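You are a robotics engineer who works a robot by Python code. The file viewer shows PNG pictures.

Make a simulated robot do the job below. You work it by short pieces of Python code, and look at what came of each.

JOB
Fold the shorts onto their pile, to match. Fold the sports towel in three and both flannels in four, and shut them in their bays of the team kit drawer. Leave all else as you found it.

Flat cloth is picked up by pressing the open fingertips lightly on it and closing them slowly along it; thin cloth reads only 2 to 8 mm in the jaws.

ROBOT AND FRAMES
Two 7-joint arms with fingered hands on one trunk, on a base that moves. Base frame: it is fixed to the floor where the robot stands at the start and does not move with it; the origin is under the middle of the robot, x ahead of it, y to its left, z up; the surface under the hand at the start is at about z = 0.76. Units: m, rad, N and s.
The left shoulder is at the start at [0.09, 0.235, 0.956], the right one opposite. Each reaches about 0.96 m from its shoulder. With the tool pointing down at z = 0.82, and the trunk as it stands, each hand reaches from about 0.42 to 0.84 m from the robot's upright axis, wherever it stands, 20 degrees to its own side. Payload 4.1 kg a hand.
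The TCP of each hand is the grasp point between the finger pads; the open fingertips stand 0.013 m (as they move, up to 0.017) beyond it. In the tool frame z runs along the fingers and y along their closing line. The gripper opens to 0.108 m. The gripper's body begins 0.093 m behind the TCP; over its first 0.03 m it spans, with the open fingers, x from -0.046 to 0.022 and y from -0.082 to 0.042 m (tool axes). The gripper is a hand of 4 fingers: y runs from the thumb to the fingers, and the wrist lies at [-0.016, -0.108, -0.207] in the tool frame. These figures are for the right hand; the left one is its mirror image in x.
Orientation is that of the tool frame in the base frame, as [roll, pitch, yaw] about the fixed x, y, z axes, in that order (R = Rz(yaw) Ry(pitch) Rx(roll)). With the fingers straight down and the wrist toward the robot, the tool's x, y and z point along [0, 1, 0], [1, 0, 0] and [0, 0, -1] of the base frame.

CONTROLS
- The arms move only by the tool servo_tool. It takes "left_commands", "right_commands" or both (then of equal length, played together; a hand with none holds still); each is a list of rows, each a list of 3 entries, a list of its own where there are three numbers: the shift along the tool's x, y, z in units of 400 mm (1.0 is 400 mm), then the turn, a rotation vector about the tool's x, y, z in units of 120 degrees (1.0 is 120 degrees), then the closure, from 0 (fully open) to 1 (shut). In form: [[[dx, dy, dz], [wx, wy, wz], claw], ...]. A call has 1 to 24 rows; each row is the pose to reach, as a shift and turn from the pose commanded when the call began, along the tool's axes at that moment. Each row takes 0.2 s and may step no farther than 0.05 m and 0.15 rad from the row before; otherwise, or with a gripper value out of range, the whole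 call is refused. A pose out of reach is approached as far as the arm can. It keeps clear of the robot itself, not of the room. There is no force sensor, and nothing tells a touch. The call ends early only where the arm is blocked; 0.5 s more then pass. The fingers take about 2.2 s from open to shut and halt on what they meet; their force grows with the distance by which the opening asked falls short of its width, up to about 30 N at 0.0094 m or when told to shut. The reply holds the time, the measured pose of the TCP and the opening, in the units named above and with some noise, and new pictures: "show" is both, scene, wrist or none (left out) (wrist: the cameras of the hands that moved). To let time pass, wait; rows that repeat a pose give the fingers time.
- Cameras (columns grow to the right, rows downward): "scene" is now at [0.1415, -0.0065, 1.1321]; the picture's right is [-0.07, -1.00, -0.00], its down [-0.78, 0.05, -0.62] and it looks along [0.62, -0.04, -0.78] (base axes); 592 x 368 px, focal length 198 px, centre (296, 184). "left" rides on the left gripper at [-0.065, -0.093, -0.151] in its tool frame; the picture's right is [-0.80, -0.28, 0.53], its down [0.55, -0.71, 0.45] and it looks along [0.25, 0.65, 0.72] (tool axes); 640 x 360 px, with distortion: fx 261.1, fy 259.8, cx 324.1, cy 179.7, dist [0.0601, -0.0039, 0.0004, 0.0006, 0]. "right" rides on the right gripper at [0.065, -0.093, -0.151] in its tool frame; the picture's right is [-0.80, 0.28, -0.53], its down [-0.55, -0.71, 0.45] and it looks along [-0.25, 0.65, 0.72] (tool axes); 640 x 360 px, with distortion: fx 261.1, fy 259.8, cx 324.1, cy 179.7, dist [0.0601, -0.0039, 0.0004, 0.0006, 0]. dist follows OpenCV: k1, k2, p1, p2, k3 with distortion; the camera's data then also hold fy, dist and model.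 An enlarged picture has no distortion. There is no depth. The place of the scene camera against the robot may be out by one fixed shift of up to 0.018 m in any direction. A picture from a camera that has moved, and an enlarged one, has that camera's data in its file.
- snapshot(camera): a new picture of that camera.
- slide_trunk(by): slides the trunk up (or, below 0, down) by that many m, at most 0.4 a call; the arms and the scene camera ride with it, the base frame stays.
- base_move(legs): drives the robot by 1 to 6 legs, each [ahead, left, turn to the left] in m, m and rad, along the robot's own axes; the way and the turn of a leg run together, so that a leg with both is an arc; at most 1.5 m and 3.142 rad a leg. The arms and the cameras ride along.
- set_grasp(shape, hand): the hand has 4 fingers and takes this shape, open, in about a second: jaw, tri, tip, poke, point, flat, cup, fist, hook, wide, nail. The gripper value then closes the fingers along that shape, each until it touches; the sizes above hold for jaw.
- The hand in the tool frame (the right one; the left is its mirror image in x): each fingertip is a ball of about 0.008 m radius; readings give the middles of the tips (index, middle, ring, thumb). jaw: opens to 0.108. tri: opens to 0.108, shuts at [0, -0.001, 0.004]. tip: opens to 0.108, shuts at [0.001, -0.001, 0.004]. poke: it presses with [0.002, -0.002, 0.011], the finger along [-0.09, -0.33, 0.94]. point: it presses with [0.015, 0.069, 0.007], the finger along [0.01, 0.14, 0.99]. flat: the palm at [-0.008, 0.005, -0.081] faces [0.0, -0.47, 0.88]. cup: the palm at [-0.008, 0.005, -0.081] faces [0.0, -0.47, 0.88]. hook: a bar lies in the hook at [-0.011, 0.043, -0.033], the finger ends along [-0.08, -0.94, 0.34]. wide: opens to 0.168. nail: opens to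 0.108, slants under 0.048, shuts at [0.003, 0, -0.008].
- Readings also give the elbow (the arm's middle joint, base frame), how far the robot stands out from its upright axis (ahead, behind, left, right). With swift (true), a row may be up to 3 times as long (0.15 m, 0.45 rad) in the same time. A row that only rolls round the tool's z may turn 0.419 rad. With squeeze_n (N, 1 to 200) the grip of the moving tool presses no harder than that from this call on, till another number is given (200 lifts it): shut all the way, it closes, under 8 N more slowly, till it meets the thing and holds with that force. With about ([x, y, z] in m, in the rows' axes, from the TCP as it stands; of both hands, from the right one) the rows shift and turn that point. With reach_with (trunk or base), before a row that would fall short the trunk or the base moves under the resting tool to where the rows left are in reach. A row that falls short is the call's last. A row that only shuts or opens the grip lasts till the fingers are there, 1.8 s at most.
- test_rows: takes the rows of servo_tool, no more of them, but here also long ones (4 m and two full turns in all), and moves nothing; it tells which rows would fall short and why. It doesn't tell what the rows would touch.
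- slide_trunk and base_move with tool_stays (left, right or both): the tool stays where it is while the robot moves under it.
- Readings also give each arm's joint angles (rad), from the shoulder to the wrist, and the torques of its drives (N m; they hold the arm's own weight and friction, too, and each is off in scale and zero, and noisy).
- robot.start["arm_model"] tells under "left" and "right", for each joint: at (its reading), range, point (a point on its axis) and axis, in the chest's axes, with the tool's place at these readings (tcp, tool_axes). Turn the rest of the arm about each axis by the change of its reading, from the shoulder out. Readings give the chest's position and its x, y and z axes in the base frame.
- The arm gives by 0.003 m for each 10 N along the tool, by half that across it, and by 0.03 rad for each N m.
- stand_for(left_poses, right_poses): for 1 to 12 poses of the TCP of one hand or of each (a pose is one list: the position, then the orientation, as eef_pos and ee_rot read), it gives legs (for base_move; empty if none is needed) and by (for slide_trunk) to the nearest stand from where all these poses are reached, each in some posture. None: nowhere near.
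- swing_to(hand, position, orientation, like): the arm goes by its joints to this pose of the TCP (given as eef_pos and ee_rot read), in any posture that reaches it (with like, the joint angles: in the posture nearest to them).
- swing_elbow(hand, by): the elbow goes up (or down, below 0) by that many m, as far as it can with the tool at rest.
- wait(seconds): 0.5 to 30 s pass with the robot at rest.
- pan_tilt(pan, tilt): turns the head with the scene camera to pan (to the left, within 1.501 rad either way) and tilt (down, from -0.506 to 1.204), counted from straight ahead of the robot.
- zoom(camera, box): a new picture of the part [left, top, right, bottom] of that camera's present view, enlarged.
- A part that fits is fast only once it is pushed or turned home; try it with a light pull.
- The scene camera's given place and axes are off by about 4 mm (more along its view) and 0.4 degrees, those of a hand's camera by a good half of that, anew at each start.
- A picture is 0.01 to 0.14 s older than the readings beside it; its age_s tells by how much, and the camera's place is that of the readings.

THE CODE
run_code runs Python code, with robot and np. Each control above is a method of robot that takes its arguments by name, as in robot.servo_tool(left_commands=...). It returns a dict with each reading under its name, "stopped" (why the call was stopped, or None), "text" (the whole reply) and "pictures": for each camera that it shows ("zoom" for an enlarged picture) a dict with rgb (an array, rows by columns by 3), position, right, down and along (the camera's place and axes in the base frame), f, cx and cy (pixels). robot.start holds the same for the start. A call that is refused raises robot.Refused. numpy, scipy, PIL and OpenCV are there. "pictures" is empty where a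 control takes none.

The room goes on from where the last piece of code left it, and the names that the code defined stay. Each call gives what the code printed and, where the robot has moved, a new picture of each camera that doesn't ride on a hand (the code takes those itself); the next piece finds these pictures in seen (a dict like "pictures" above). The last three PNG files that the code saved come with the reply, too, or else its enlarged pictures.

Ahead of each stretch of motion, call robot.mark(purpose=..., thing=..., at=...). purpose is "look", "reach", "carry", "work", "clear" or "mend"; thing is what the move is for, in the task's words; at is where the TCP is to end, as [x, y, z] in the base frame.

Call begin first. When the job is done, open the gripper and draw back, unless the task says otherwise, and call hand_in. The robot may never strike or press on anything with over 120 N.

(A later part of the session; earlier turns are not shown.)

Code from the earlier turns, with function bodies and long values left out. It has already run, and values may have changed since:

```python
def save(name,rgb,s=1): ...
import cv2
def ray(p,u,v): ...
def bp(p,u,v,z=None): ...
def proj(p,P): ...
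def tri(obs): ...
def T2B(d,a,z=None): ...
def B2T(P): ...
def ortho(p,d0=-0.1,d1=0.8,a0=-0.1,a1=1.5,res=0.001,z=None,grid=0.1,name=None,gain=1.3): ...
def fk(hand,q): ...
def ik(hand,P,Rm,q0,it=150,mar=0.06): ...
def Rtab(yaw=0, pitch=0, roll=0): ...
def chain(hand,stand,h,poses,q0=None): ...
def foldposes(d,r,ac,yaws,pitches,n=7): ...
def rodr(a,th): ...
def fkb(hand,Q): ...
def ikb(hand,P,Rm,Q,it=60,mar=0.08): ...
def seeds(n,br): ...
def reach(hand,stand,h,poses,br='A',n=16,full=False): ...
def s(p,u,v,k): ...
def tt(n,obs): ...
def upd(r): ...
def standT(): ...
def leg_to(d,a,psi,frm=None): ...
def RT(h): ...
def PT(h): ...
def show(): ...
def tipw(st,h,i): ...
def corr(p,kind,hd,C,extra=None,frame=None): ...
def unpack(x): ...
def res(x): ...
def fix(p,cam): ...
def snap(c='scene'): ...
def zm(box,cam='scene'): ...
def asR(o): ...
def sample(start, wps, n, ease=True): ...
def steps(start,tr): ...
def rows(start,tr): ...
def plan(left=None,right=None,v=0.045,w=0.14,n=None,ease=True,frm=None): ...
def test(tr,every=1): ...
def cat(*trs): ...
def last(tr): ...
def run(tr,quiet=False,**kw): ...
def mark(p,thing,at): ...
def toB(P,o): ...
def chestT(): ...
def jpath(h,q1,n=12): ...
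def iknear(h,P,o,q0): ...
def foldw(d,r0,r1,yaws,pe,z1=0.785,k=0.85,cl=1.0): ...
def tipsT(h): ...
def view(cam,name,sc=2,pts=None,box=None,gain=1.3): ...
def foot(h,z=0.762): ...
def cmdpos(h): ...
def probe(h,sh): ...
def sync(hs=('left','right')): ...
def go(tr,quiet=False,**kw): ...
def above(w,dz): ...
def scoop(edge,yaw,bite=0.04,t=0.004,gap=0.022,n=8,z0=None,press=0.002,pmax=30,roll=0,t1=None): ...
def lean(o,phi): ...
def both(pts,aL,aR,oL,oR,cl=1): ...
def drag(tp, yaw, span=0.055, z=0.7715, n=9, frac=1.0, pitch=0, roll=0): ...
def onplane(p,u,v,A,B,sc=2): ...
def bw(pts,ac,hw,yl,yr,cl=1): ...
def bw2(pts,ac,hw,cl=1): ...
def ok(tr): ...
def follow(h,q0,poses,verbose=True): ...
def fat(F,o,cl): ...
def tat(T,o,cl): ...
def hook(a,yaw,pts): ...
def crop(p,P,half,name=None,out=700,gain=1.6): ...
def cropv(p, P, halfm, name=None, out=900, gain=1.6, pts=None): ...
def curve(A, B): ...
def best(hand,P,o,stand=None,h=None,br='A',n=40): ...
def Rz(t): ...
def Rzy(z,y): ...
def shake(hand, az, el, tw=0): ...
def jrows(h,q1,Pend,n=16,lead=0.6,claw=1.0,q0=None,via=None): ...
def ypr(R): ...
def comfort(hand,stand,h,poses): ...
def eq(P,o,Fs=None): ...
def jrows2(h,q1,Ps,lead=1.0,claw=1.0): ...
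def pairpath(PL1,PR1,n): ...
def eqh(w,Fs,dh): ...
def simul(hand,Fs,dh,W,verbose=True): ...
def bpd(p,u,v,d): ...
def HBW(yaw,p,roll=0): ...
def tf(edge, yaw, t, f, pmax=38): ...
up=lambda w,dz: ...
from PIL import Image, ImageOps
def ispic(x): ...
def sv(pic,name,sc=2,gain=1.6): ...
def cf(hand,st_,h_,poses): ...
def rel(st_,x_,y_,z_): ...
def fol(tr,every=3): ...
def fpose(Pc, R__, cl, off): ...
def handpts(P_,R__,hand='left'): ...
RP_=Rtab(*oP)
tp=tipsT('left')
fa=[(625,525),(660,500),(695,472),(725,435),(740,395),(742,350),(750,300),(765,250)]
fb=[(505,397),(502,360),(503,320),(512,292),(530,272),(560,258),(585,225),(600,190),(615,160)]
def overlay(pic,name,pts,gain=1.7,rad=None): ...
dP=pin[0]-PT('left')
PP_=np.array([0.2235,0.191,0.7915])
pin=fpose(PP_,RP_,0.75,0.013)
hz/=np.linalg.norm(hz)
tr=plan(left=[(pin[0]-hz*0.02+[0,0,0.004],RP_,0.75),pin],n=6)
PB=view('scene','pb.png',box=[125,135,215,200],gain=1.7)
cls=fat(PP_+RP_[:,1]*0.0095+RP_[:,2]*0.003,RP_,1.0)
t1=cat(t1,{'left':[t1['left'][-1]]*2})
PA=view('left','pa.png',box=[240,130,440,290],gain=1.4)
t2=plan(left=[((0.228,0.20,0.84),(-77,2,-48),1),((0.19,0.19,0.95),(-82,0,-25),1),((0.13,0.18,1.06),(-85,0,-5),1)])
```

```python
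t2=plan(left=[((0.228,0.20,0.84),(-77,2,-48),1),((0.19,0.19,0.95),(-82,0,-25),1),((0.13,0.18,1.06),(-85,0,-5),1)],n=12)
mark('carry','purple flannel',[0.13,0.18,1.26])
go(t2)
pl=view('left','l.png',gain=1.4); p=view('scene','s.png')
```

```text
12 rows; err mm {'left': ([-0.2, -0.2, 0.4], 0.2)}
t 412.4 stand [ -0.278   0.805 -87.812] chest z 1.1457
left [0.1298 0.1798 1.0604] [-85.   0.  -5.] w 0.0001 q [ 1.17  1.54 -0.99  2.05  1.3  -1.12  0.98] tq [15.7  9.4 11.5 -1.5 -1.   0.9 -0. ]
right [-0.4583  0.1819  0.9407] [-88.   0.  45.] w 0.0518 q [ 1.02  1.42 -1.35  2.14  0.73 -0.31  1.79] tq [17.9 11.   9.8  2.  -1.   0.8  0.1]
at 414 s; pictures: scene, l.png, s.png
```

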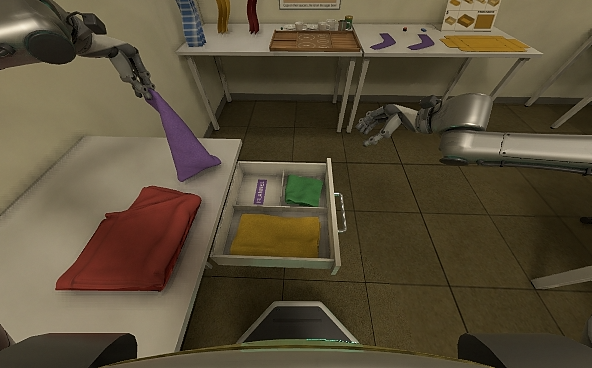

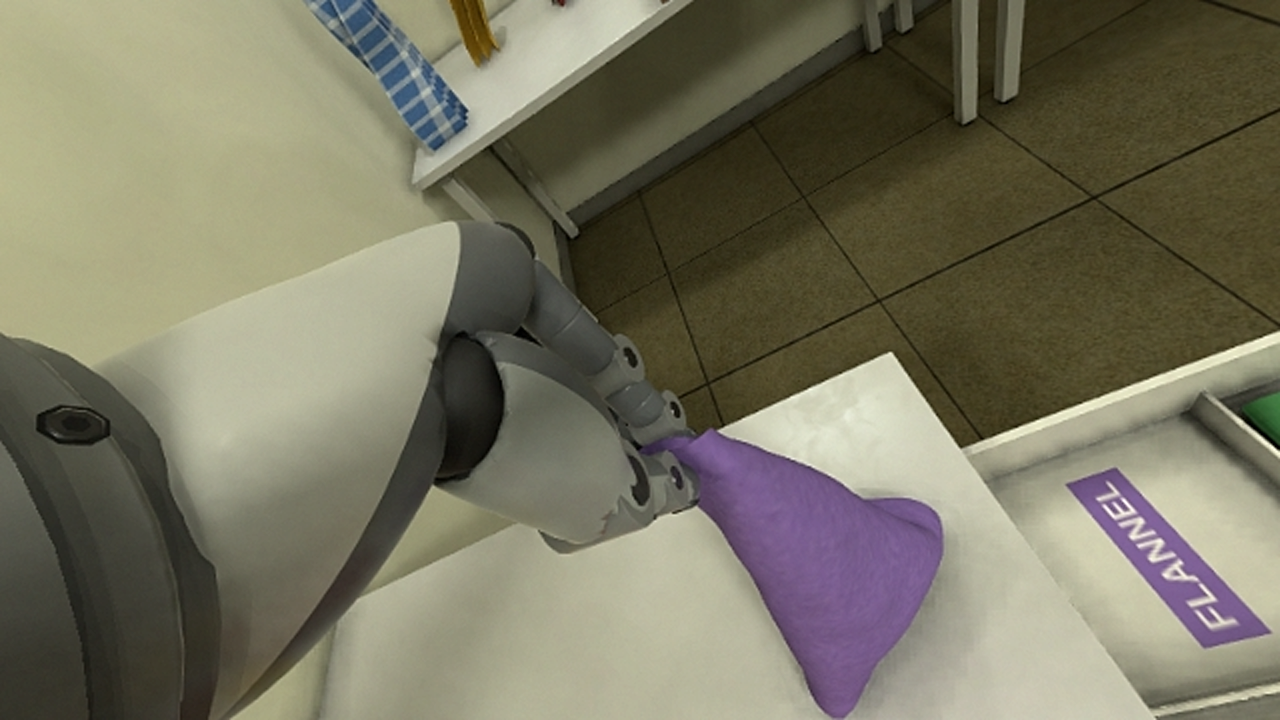

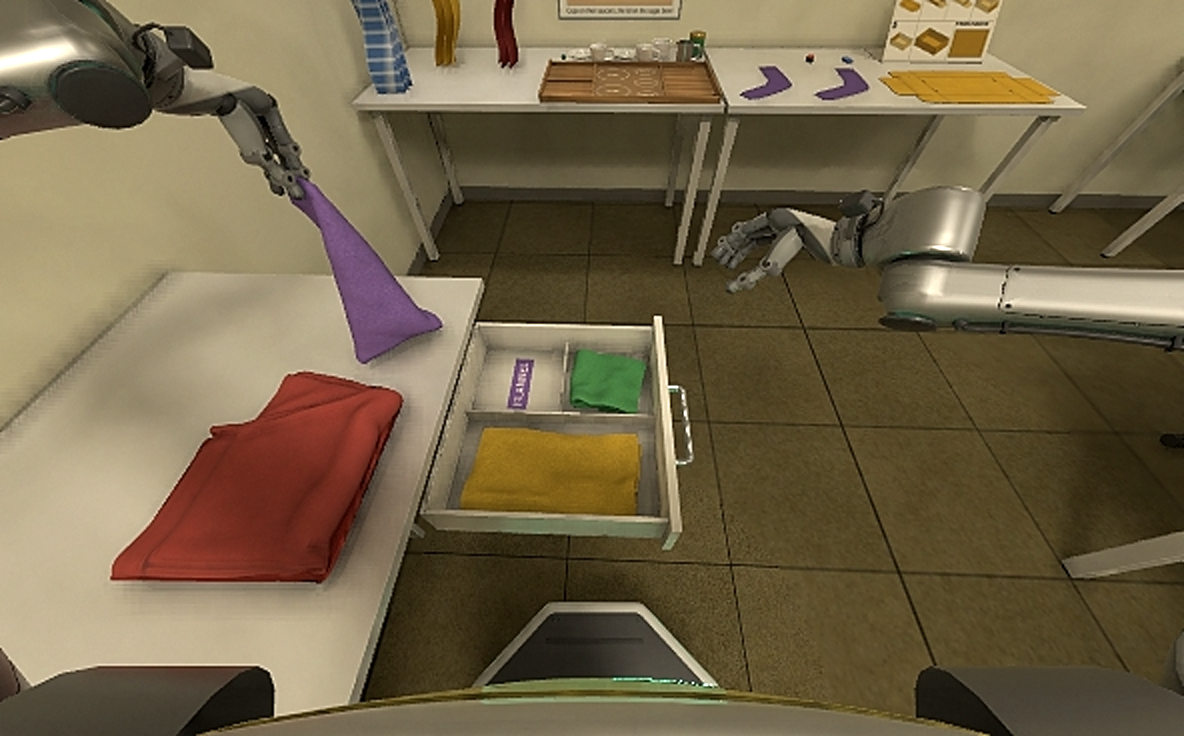

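```python
SP2=(-0.34,1.14,-57.0)
mark('carry','purple flannel',[0.05,0.66,1.27])
r=robot.slide_trunk(by=0.21);upd(r);sync();print(r['stopped']);show()
PB=view('scene','pb.png',box=[110,60,270,230],gain=1.6)
```

```text
None
t 417.5 stand [ -0.278   0.805 -87.812] chest z 1.3511
left [0.1295 0.1801 1.2683] [-85.   0.  -5.] w 0.0001 q [ 1.18  1.55 -1.    2.05  1.3  -1.12  0.98] tq [15.6 10.2 11.2 -0.7 -1.1  0.8 -0.1]
right [-0.4579  0.181   1.1495] [-88.   0.  45.] w 0.0518 q [ 1.03  1.42 -1.35  2.14  0.73 -0.31  1.79] tq [18.3 11.1  9.8  2.5 -1.   0.7  0.1]
at 420 s; pictures: scene, pb.png
```

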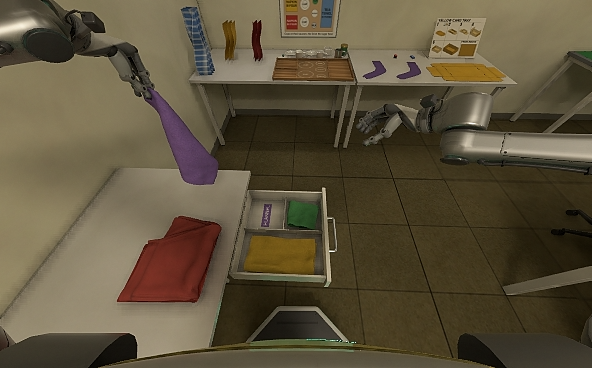

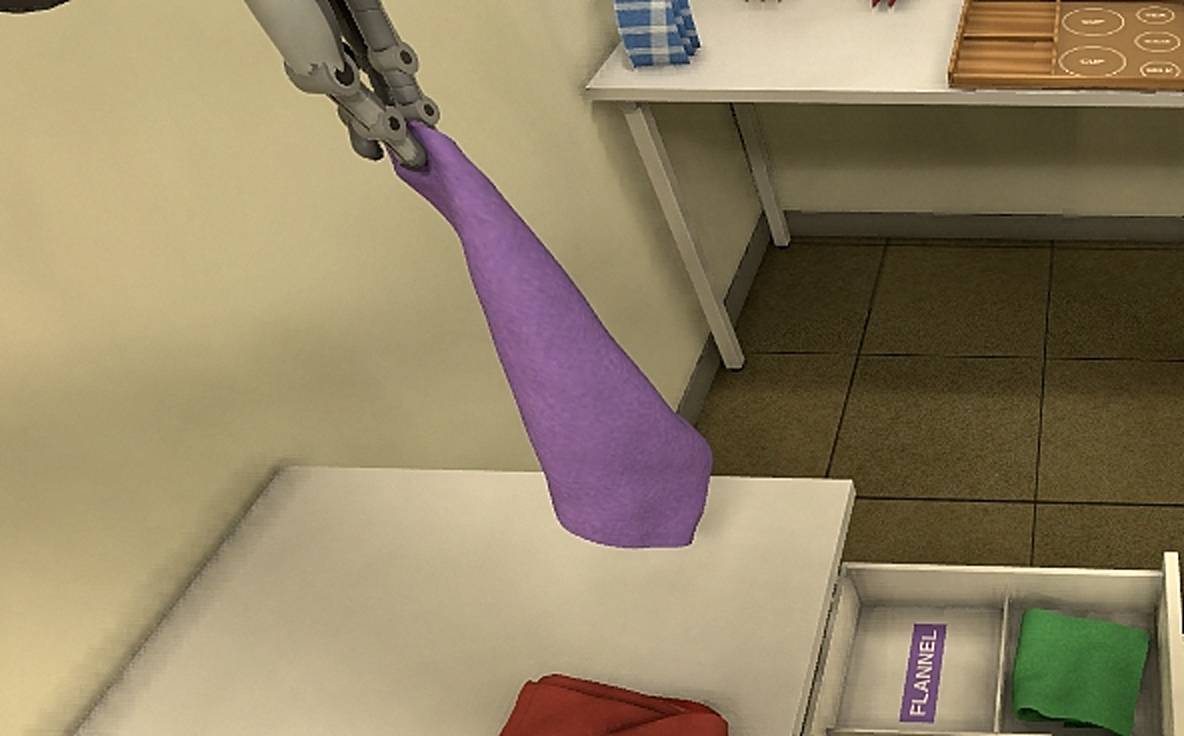

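```python
pr=view('right','r.png',gain=1.4)
u_=np.array(proj(pr,T2B(0.12,0.16,1.08))).ravel(); print(u_)
PC=view('right','pc.png',box=[int(max(0,u_[0]-160)),int(max(0,u_[1]-100)),int(min(640,u_[0]+160)),int(min(360,u_[1]+100))],gain=1.6)
pl=view('left','l.png',gain=1.4)
```

```text
[  3.83112321 190.50888269]
at 420 s; pictures: r.png, pc.png, l.png
```

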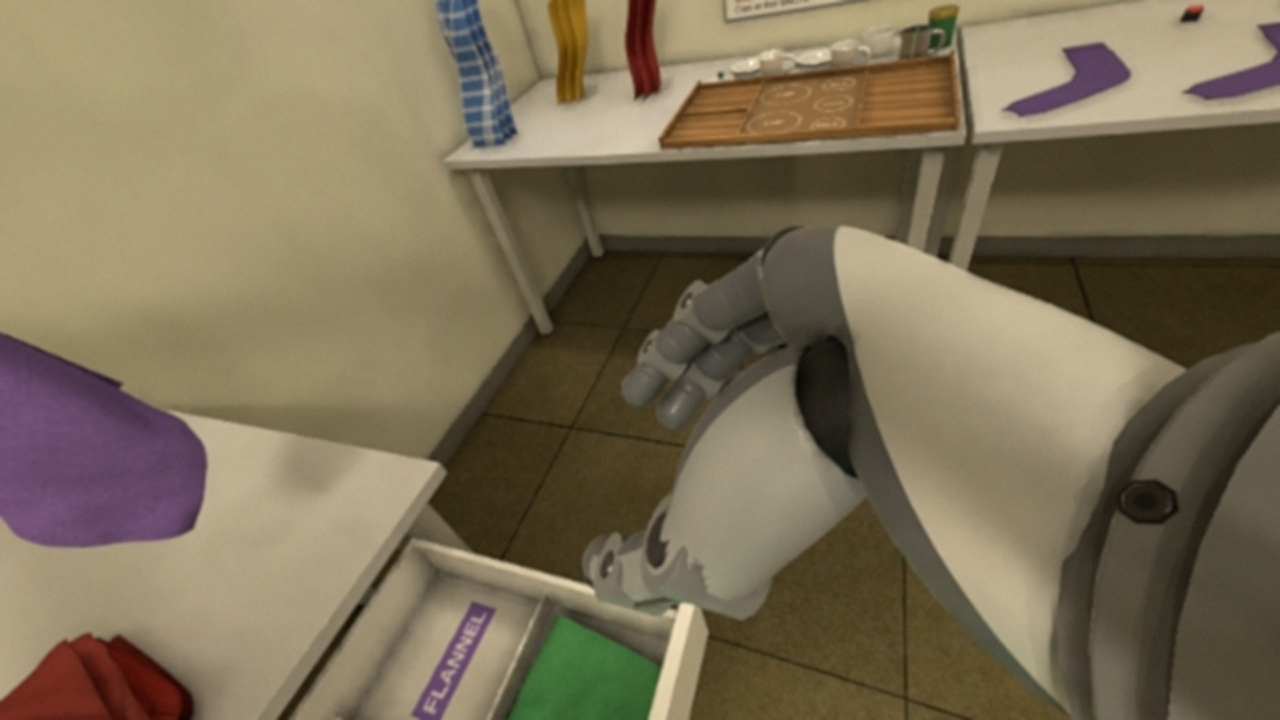

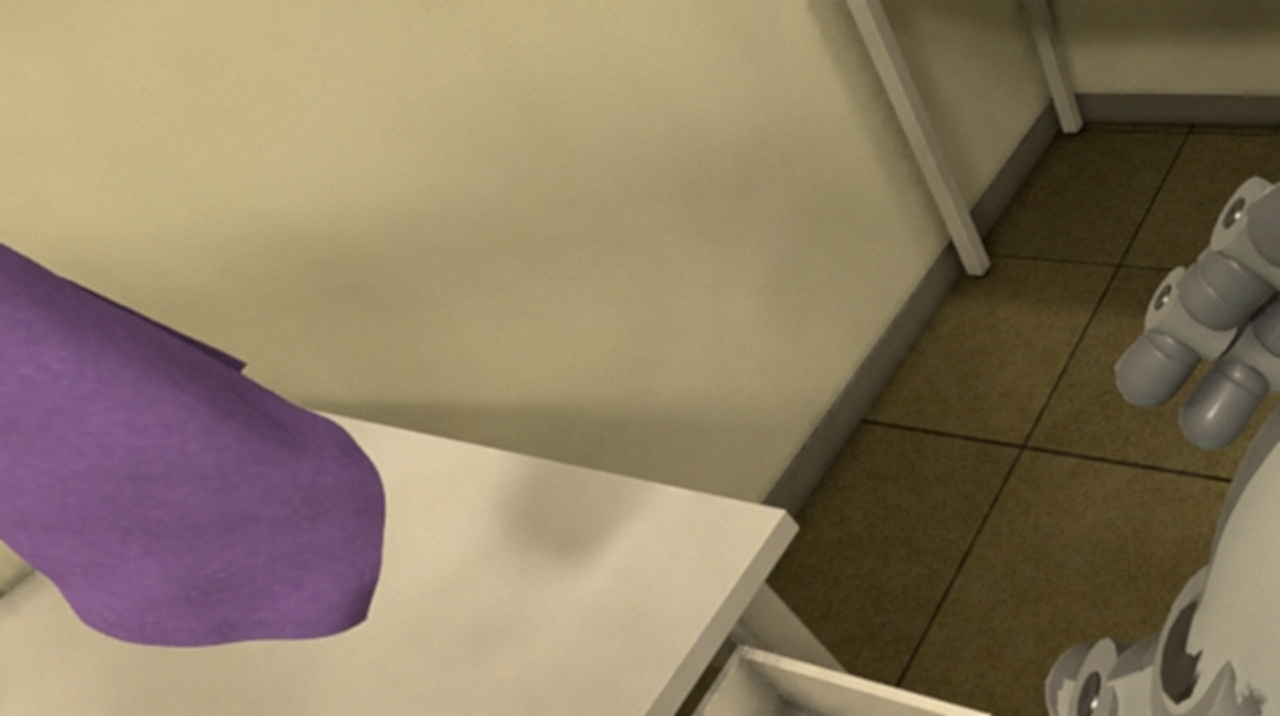

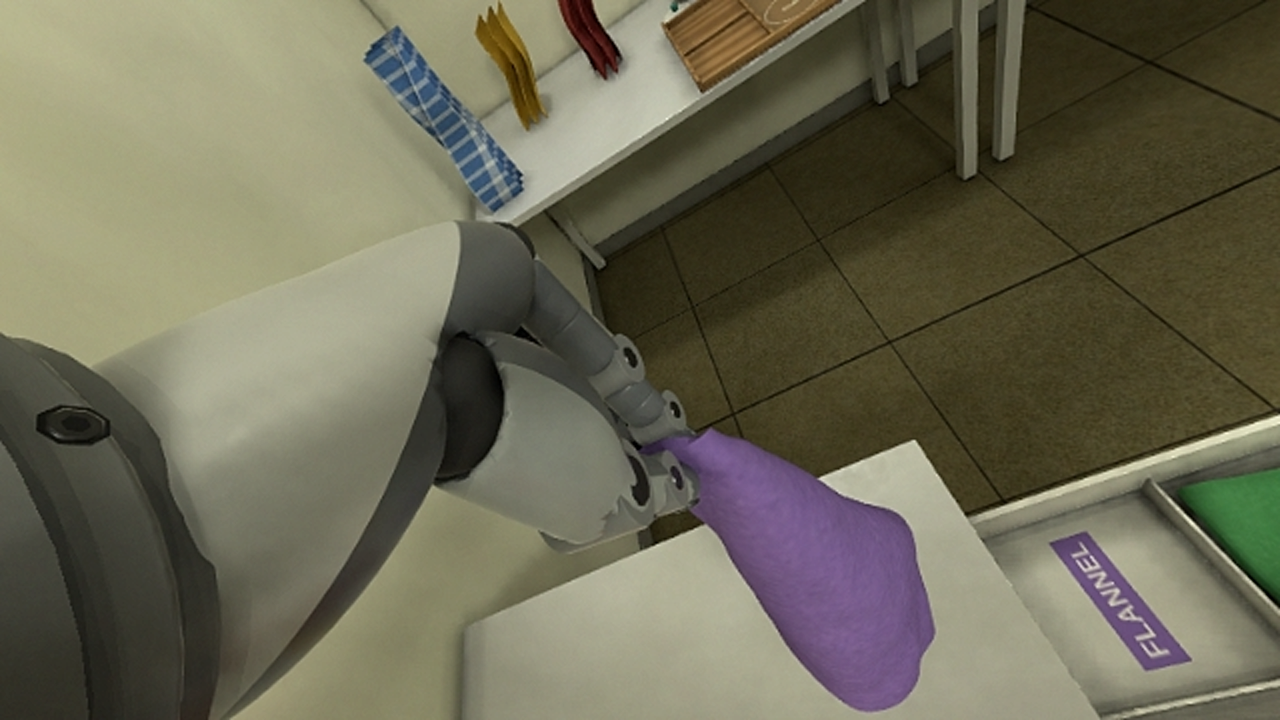

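```python
r=robot.base_move(legs=[leg_to(*SP2)]);upd(r);sync();print(r['stopped']);show()
cur=tuple(standT())
tr=plan(left=[(rel(cur,0.60,0.12,1.27),(cur[2]-100,0,0),1)],right=[(rel(cur,0.60,-0.17,1.12),(cur[2]-10,0,62),0.6)],n=14)
fol(tr,4); r_=test(tr)
```

```text
None
t 422.9 stand [ -0.336   1.145 -57.617] chest z 1.3543
left [0.3307 0.807  1.27  ] [-55.   0.  -5.] w 0.0001 q [ 1.18  1.55 -1.    2.05  1.3  -1.12  0.98] tq [15.9  9.4 10.5 -1.9 -1.1  0.6 -0.1]
right [-0.1777  0.5125  1.1507] [-58.   0.  45.] w 0.0518 q [ 1.03  1.42 -1.36  2.14  0.73 -0.31  1.79] tq [18.3 10.2  9.4  2.1 -1.   0.9  0.2]
left worst 0.0
[[ 1.18  1.53 -1.    2.04  1.31 -1.1   0.93]
 [ 1.19  1.46 -0.93  2.04  1.55 -1.03  0.44]
 [ 1.23  1.28 -0.86  1.95  1.82 -1.13 -0.09]
 [ 1.3   1.04 -0.81  1.81  2.   -1.35 -0.53]
 [ 1.32  0.97 -0.81  1.76  2.03 -1.41 -0.63]]
right worst 0.0
[[ 0.98  1.4  -1.3   2.13  0.75 -0.33  1.76]
 [ 0.72  1.32 -1.02  2.15  0.69 -0.4   1.78]
 [ 0.5   1.19 -0.8   2.17  0.63 -0.47  1.77]
 [ 0.35  1.04 -0.64  2.18  0.59 -0.53  1.73]
 [ 0.31  0.99 -0.59  2.19  0.59 -0.56  1.7 ]]
15 of 15 rows: every row is in reach
left fingertips at the last pose, as now bent (base frame): [[0.678, 0.337, 1.265], [0.68, 0.318, 1.265], [0.682, 0.3, 1.27], [0.69, 0.329, 1.267]]
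right fingertips at the last pose, as now bent (base frame): [[0.406, 0.239, 1.126], [0.398, 0.239, 1.11], [0.385, 0.238, 1.096], [0.398, 0.307, 1.116]]
at 427 s; pictures: scene
```

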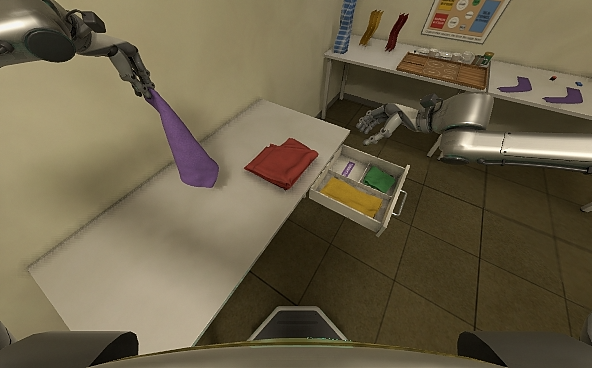

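```python
tr=plan(left=[(rel(cur,0.60,0.12,1.27),(cur[2]-105,0,0),1)],right=[(rel(cur,0.60,-0.12,1.10),(cur[2]-15,0,68),0.65)],n=15)
fol(tr,15)
mark('reach','purple flannel',list(rel(cur,0.60,0.06,1.03)))
go(tr)
p=view('scene','s.png'); pr=view('right','r.png',gain=1.5); pl=view('left','l.png',gain=1.4)
```

```text
left worst 0.0
[[ 1.18  1.53 -1.    2.04  1.31 -1.1   0.93]
 [ 1.33  0.94 -0.81  1.72  2.06 -1.47 -0.72]
 [ 1.33  0.94 -0.81  1.72  2.06 -1.47 -0.72]]
right worst 0.0
[[ 0.97  1.39 -1.3   2.13  0.74 -0.33  1.77]
 [ 0.21  0.68 -0.52  2.17  0.38 -0.66  1.69]
 [ 0.21  0.68 -0.52  2.17  0.38 -0.66  1.69]]
16 rows; err mm {'left': ([-0.7, -0.4, 0.3], 0.2), 'right': ([1.0, 0.2, -1.0], 0.3)}
t 432.0 stand [ -0.336   1.145 -57.617] chest z 1.3498
left [0.0858 0.7023 1.2703] [-163.    0.   -0.] w 0.0001 q [ 1.37  0.98 -0.86  1.74  2.11 -1.43 -0.73] tq [22.2  6.2 10.4  0.1 -0.   0.5 -0.1]
right [-0.1152  0.5744  1.099 ] [-73.  -0.  68.] w 0.0383 q [ 0.34  0.92 -0.78  2.13  0.05 -0.5   2.2 ] tq [14.9 10.   8.2  7.2 -1.2  0.8  0.1]
at 435 s; pictures: scene, s.png, r.png, l.png
```

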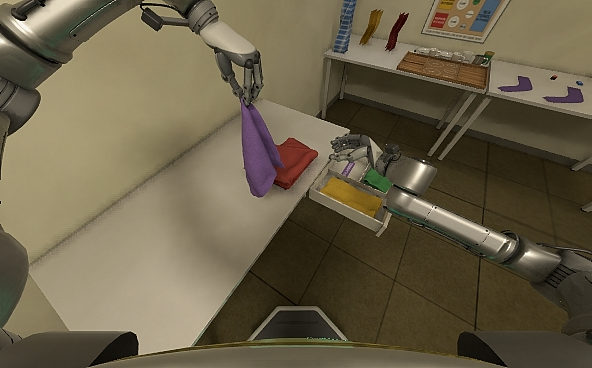

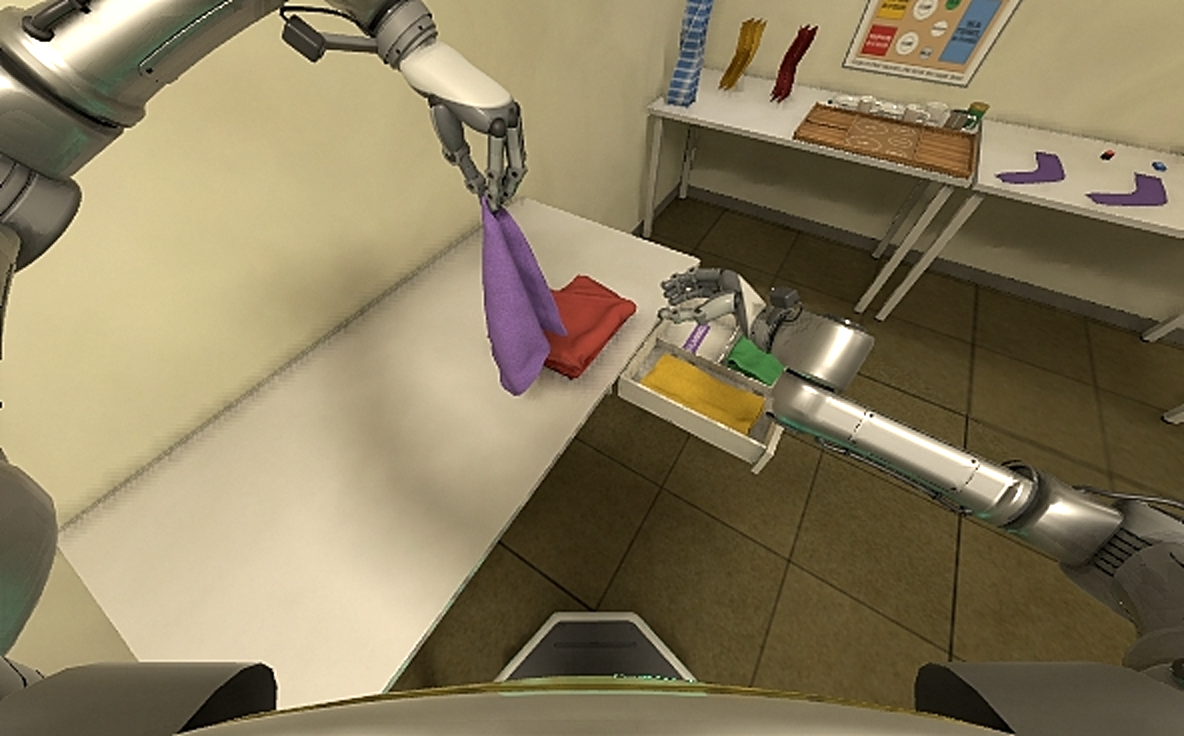

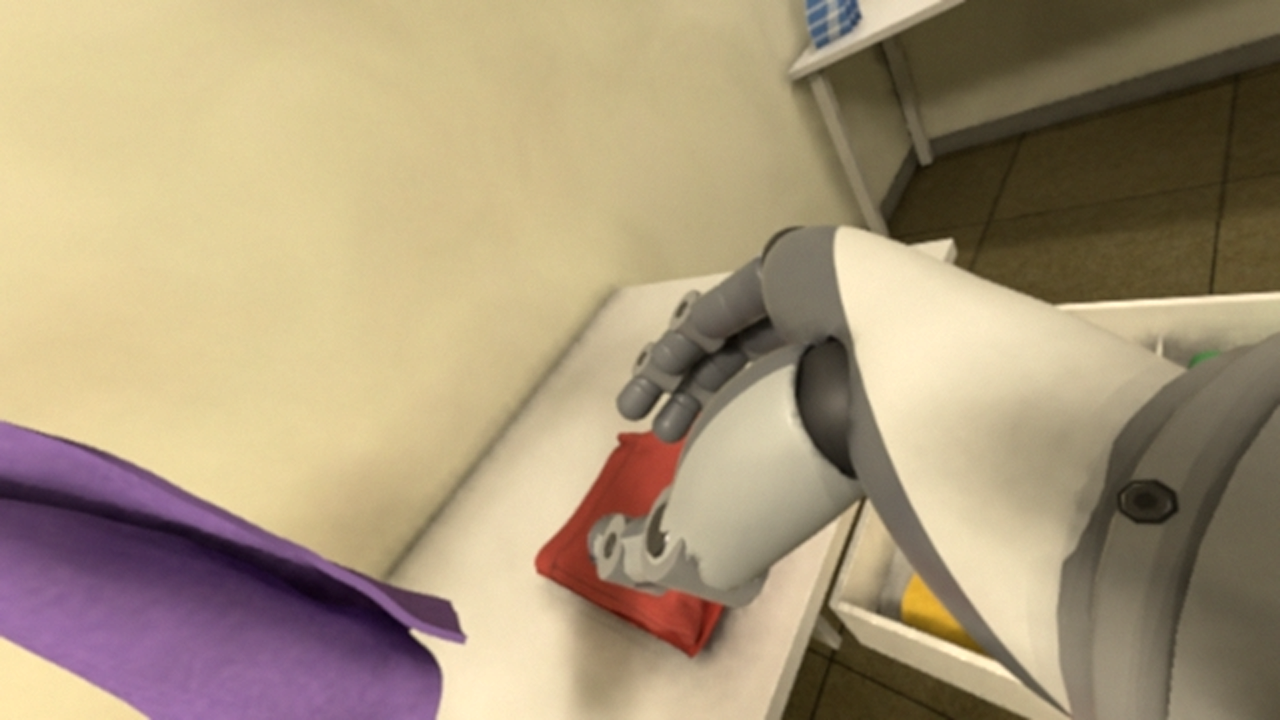

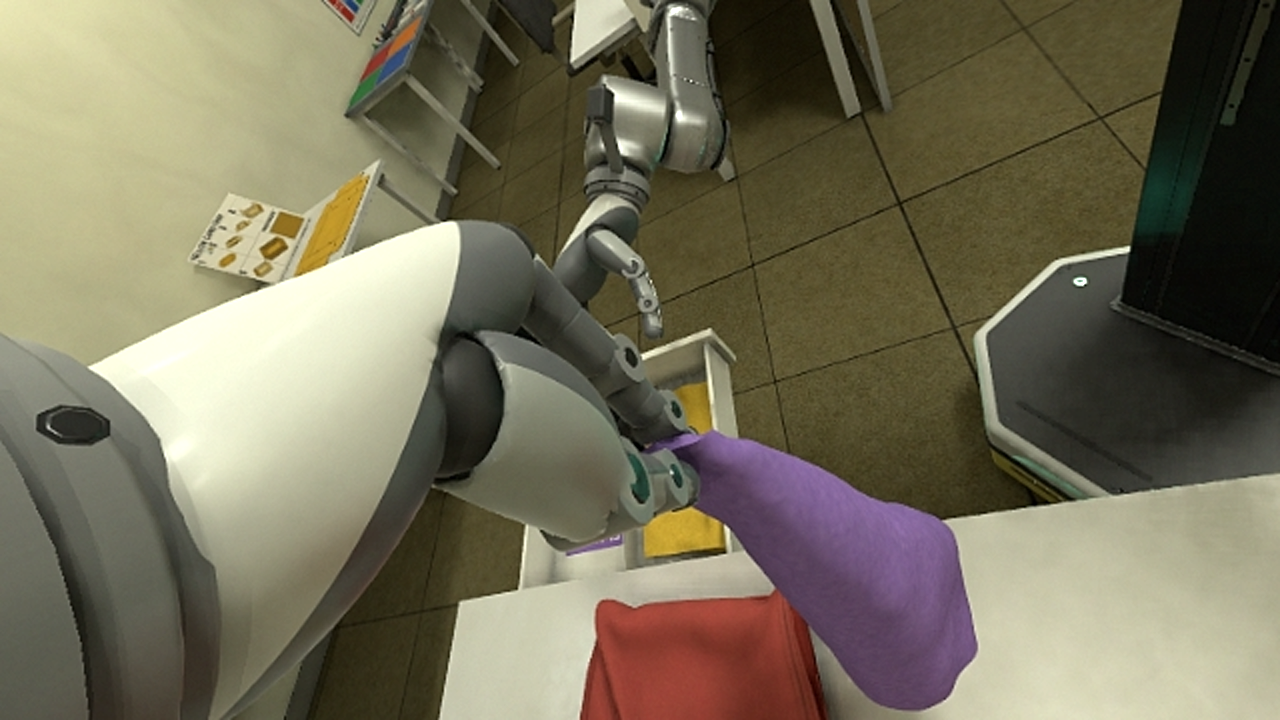

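```python
PB=view('scene','pb.png',box=[190,85,350,205],gain=1.8)
PC=view('right','pc.png',box=[0,195,270,360],gain=1.8)
PD=view('scene','pd.png',box=[222,88,282,135],gain=1.8)
```

```text
at 440 s; pictures: pb.png, pc.png, pd.png
```

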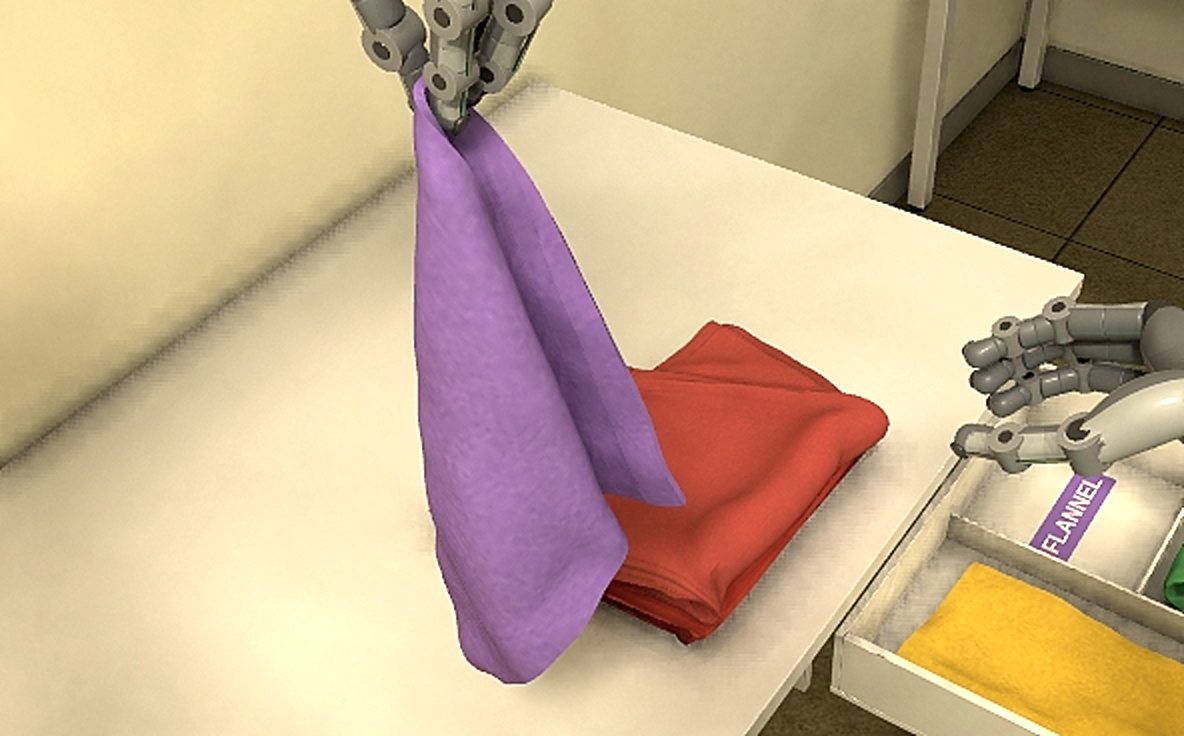

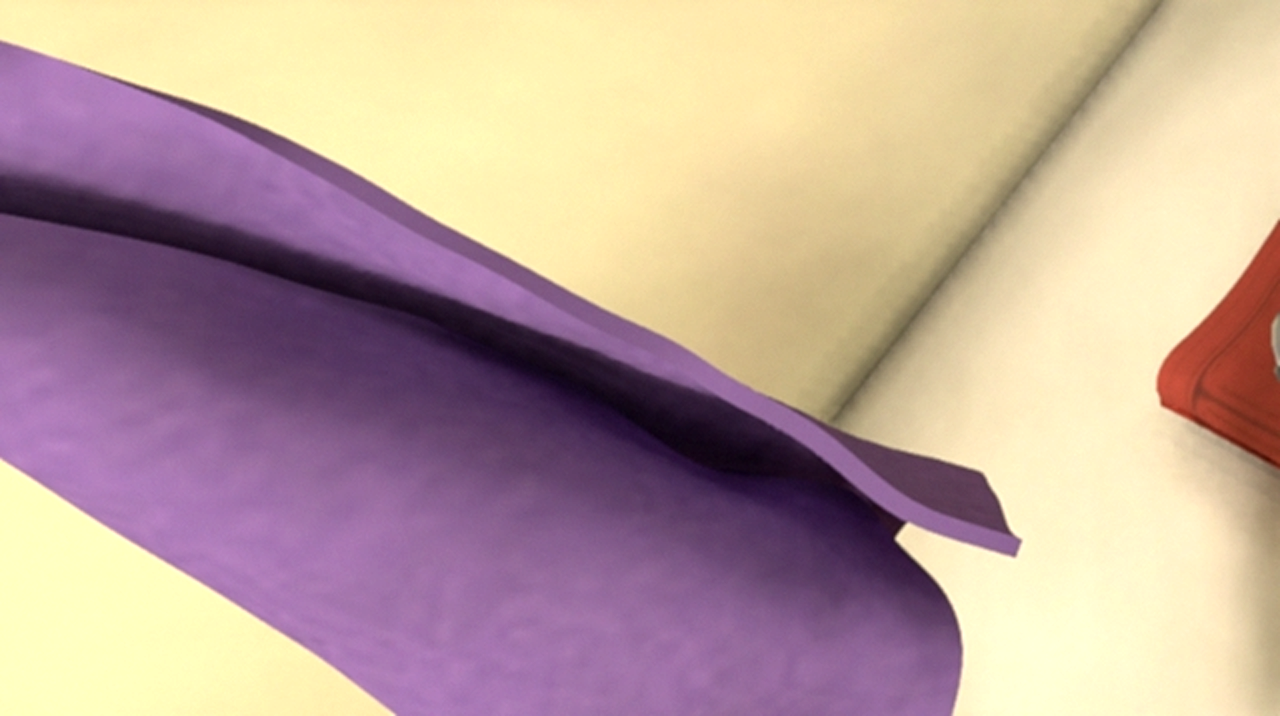

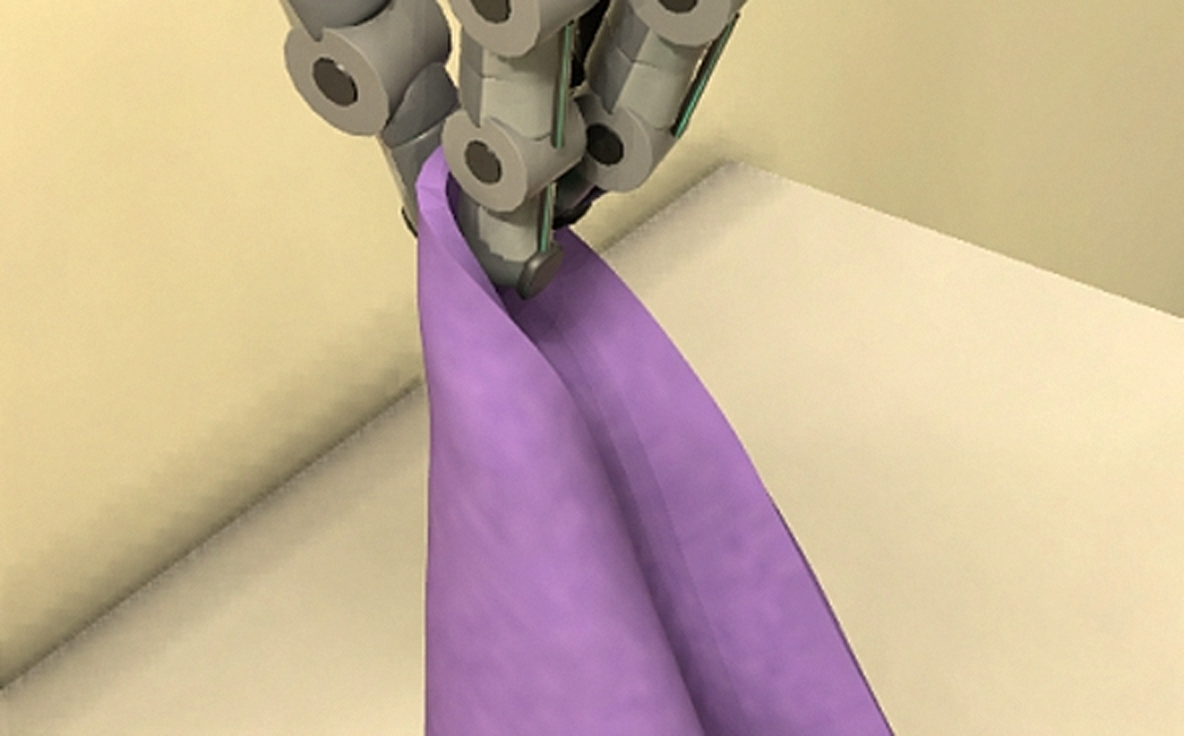

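```python
tt('corner',[s(PB,684,502,2),s(PC,1018,546,2)])
eP=[(684,502),(668,470),(652,435),(635,385),(615,340),(590,290),(565,240),(540,195),(515,160)]
eQ=[(1018,546),(950,528),(900,505),(850,465),(800,425),(730,392),(640,345),(540,292),(430,228),(330,172),(230,122),(120,78),(0,42)]
c1=curve([s(PB,u_,v_,2) for u_,v_ in eP],[s(PC,u_,v_,2) for u_,v_ in eQ])
print(PT('left'))
for uv_ in [(660,503),(635,498),(610,493)]:
    print([np.round(B2T(bp(PB,uv_[0]/2,uv_[1]/2,z_)),3) for z_ in (1.0,0.99,0.98,0.97)])
for uv_ in [(985,475),(900,452)]:
    print('C',[np.round(B2T(bp(PC,uv_[0]/2,uv_[1]/2,z_)),3) for z_ in (1.0,0.99,0.98,0.97)])
Lp=[((0.21,0.715,1.04),(-165,20,0)),((0.21,0.945,0.83),(-165,20,0)),((0.21,0.775,0.786),(-165,25,0))]
Rp_=[((-0.03,0.715,1.04),(-85,0,25)),((-0.03,0.955,0.84),(-85,0,25)),((-0.03,0.77,0.786),(-85,-26,20))]
for st_,h_ in [((-0.336,1.145,-57.6),0.25),((-0.30,1.20,-72),0.28),((-0.28,1.27,-82),0.28)]:
    cf('left',st_,h_,Lp); cf('right',st_,h_,Rp_)
```

```text
corner [0.018  0.6583 1.0225] [[np.float64(-0.2), np.float64(-1.0)], [np.float64(0.8), np.float64(2.1)]]
[0.018  0.6583 1.0225] 3.3 0
[0.0237 0.6627 1.0475] 0.0 31
[0.0328 0.662  1.0687] 0.3 63
[0.0403 0.6623 1.1004] 0.7 102
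[0.0481 0.6642 1.1278] 0.5 128
[0.0583 0.6659 1.1556] 0.6 153
[0.0682 0.6671 1.1807] 0.2 177
[0.0769 0.6694 1.2029] 0.3 201
[0.0852 0.6727 1.2193] 0.5 219
[0.08578137 0.70234592 1.2703    ]
[array([0.041, 0.651, 1.   ]), array([0.046, 0.644, 0.99 ]), array([0.052, 0.637, 0.98 ]), array([0.058, 0.63 , 0.97 ])]
[array([0.055, 0.656, 1.   ]), array([0.061, 0.649, 0.99 ]), array([0.067, 0.642, 0.98 ]), array([0.073, 0.635, 0.97 ])]
[array([0.07, 0.66, 1.  ]), array([0.076, 0.654, 0.99 ]), array([0.083, 0.647, 0.98 ]), array([0.089, 0.64 , 0.97 ])]
C [array([0.086, 0.654, 1.   ]), array([0.102, 0.655, 0.99 ]), array([0.118, 0.657, 0.98 ]), array([0.134, 0.658, 0.97 ])]
C [array([0.138, 0.665, 1.   ]), array([0.156, 0.667, 0.99 ]), array([0.174, 0.669, 0.98 ]), array([0.192, 0.671, 0.97 ])]
left (-0.336, 1.145, -57.6) 0.25
    [ 1.1   0.88 -0.58  1.23  2.2  -1.69 -1.21] 0.88 elbow [0.26 1.06 1.14]
    [ 0.36  1.14 -0.4   1.68  2.17 -1.52 -1.52] 0.75 elbow [0.25 1.29 1.05]
    [ 0.77  0.75 -0.62  1.05  2.09 -1.61 -1.66] 0.80 elbow [0.23 1.1  1.02]
right (-0.336, 1.145, -57.6) 0.25
    [ 1.4   0.65 -1.33  2.4   0.76 -1.83  2.56] 1.98 elbow [-0.38  0.58  1.19]
    [-0.32 -0.32 -1.26  1.93 -1.01 -1.55  1.4 ] 101.49 elbow [-0.42  1.12  0.85]
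    [ 0.79  0.46 -1.28  2.06  0.56 -1.57  2.27] 0.96 elbow [-0.43  0.66  0.96]
left (-0.3, 1.2, -72) 0.28
    [ 0.83  1.1  -0.42  1.41  2.2  -1.56 -1.16] 0.73 elbow [0.31 1.08 1.15]
    [ 0.    1.23 -0.2   1.77  2.2  -1.34 -1.55] 0.68 elbow [0.3  1.29 1.09]
    [ 0.48  0.84 -0.33  1.2   2.01 -1.55 -1.59] 0.68 elbow [0.26 1.11 1.01]
right (-0.3, 1.2, -72) 0.28
    [ 1.26  0.47 -1.25  2.19  0.59 -1.69  2.21] 1.18 elbow [-0.44  0.67  1.15]
    [-0.44 -0.32 -1.21  1.92 -0.9  -1.31  1.15] 1.32 elbow [-0.4   1.23  0.89]
    [ 0.86  0.32 -1.32  1.83  0.61 -1.4   2.02] 0.62 elbow [-0.46  0.75  0.99]
left (-0.28, 1.27, -82) 0.28
    [ 0.71  1.13 -0.24  1.36  2.13 -1.58 -1.13] 0.71 elbow [0.31 1.07 1.14]
    [-0.16  1.21 -0.02  1.78  2.18 -1.29 -1.5 ] 0.67 elbow [0.32 1.3  1.08]
    [ 0.4   0.88 -0.19  1.16  1.99 -1.53 -1.57] 0.65 elbow [0.27 1.12 1.01]
right (-0.28, 1.27, -82) 0.28
    [ 1.33  0.39 -1.26  1.95  0.64 -1.44  2.01] 0.67 elbow [-0.48  0.77  1.16]
    [ 0.35 -0.03 -1.4   1.98 -0.34 -1.67  1.67] 1.09 elbow [-0.44  1.04  0.87]
    [ 0.99  0.21 -1.34  1.58  0.77 -1.25  1.81] 0.48 elbow [-0.45  0.84  1.02]
at 440 s; pictures: none, as the robot has not moved
```

```python
oH=(-80,0,76); RH=Rtab(*oH)
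PH=np.array([0.040,0.660,1.034])
Pt=PH-RH[:,2]*0.004
tr=plan(right=[(Pt-RH[:,2]*0.06+[0,0,0.003],RH,0.65),(Pt-RH[:,2]*0.03,RH,0.65),(Pt,RH,0.65)],n=12)
fol(tr,4)
go(tr)
print(tipsT('right'))
PC=view('right','pc.png',box=[200,130,420,320],gain=1.5)
PB=view('scene','pb.png',box=[230,125,330,200],gain=1.7)
```

```text
right worst 0.0
[[ 0.31  0.85 -0.75  2.14  0.08 -0.54  2.12]
 [ 0.15  0.46 -0.65  2.11 -0.02 -0.64  1.88]
 [ 0.1   0.15 -0.62  1.94 -0.15 -0.58  1.74]
 [ 0.12  0.04 -0.61  1.84 -0.18 -0.55  1.7 ]]
12 rows; err mm {'right': ([0.5, 0.4, -0.2], 0.3)}
t 445.5 stand [ -0.336   1.145 -57.617] chest z 1.3541
left [0.0876 0.703  1.2702] [-163.    0.   -0.] w 0.0001 q [ 1.36  0.98 -0.86  1.74  2.1  -1.43 -0.73] tq [22.8  7.7 10.5 -0.  -0.   0.7 -0. ]
right [0.0367 0.6597 1.0348] [-80.   0.  76.] w 0.0383 q [ 0.23  0.25 -0.79  1.8  -0.44 -0.54  2.21] tq [14.6 -1.9  4.3  9.7 -1.2  0.9  0.1]
[[0.04721727 0.6352978  1.04304792]
 [0.04229343 0.63313326 1.02425935]
 [0.03512261 0.63169173 1.00867053]
 [0.03406952 0.68786662 1.03214077]]
at 446 s; pictures: scene, pc.png, pb.png
```

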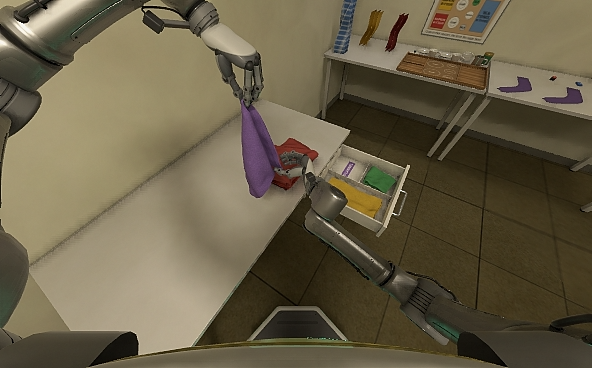

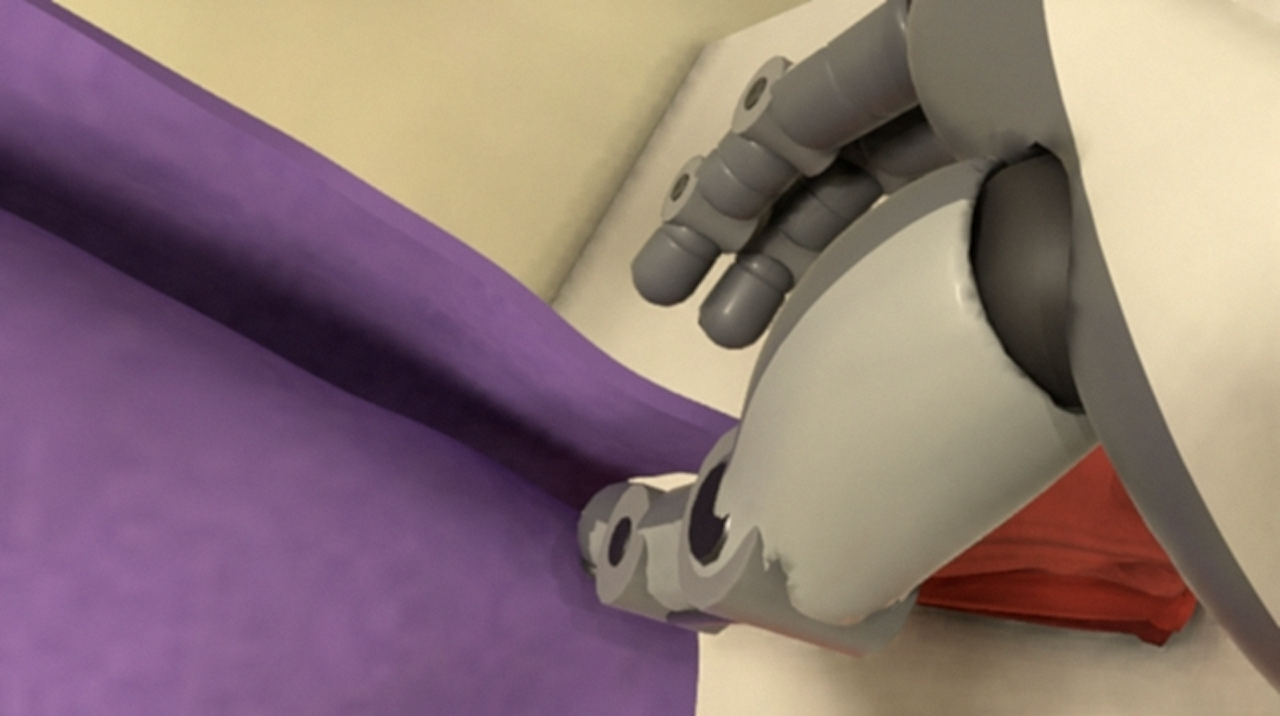

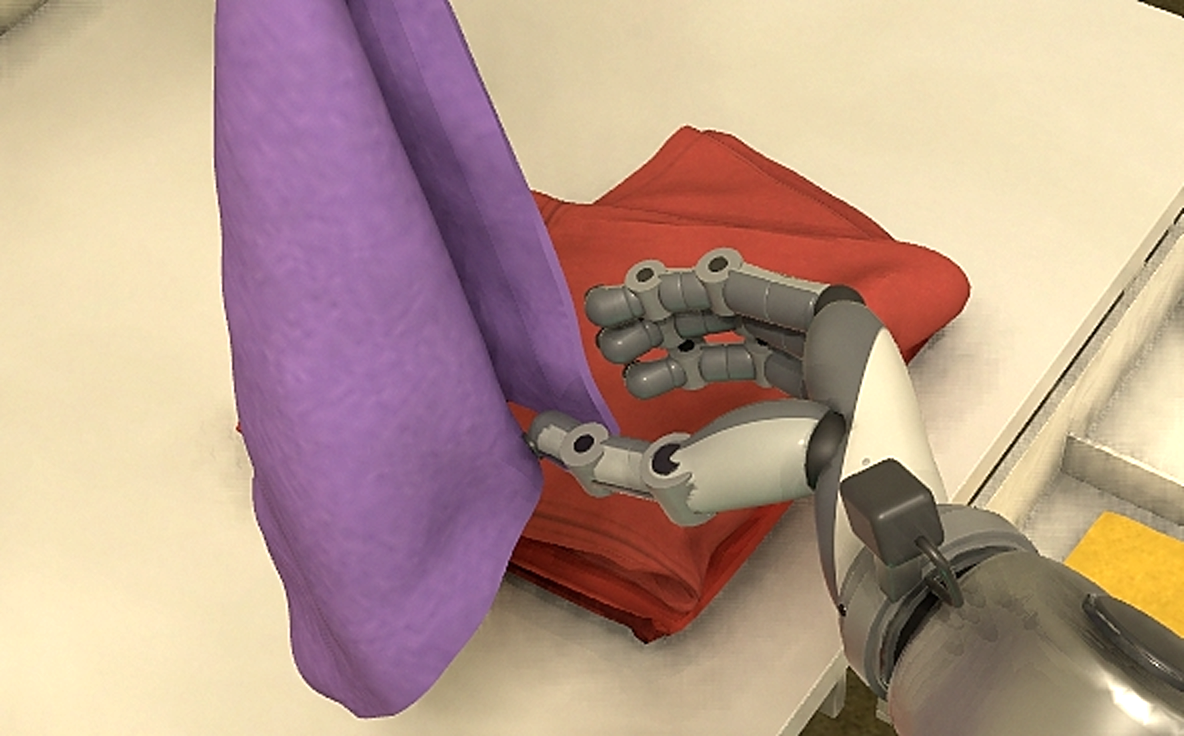

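```python
PC=view('right','pc.png',box=[200,130,420,320],gain=1.5)
PB=view('scene','pb.png',box=[230,125,330,200],gain=1.7)
tp=tipsT('right')
for nm,pic in (('PC',PC),('PB',PB)):
    print(nm,[np.round(np.array(proj(pic,T2B(*x_)))*2).ravel().tolist() for x_ in tp])
tt('index',[s(PC,665,272,2),s(PB,604,305,2)]); print(tp[0])
eP=[(535,200),(560,275),(580,340),(595,395),(613,428)]
eQ=[(200,78),(300,135),(400,205),(500,270),(560,310),(610,355),(680,393),(735,418),(800,445)]
c1=curve([s(PB,u_,v_,2) for u_,v_ in eP],[s(PC,u_,v_,2) for u_,v_ in eQ])
P0_=PT('right')
print('tool coords',np.round((c1-P0_)@RH,4))
for uv_ in [(510,402),(535,409)]:
    print([np.round((B2T(bp(PB,uv_[0]/2,uv_[1]/2,z_))-P0_)@RH,3) for z_ in (1.02,1.01,1.0,0.99)])
```

```text
PC [[657.0, 271.0], [736.0, 315.0], [807.0, 350.0], [616.0, 544.0]]
PB [[609.0, 300.0], [627.0, 339.0], [648.0, 374.0], [554.0, 431.0]]
index [0.05   0.6337 1.0394] [[np.float64(-0.3), np.float64(2.6)], [np.float64(1.0), np.float64(-1.2)]]
[0.04721727 0.6352978  1.04304792]
[0.0566 0.6571 1.1019] 0.5 30
[0.0507 0.6559 1.0706] 0.2 60
[0.0438 0.6575 1.0446] 0.1 101
[0.0487 0.6466 1.0037] 0.1 145
[0.0394 0.6486 0.9957] 7.1 160
tool coords [[ 0.0698  0.006   0.0024]
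 [ 0.0379  0.0062  0.0042]
 [ 0.0111  0.0034  0.0041]
 [-0.0278  0.015   0.0169]
 [-0.0377  0.0114  0.0102]]
[array([-0.007, -0.013,  0.031]), array([-0.016, -0.005,  0.039]), array([-0.024,  0.003,  0.046]), array([-0.033,  0.011,  0.053])]
[array([-0.01 , -0.012,  0.022]), array([-0.018, -0.004,  0.029]), array([-0.027,  0.003,  0.036]), array([-0.035,  0.011,  0.043])]
at 446 s; pictures: pc.png, pb.png
```

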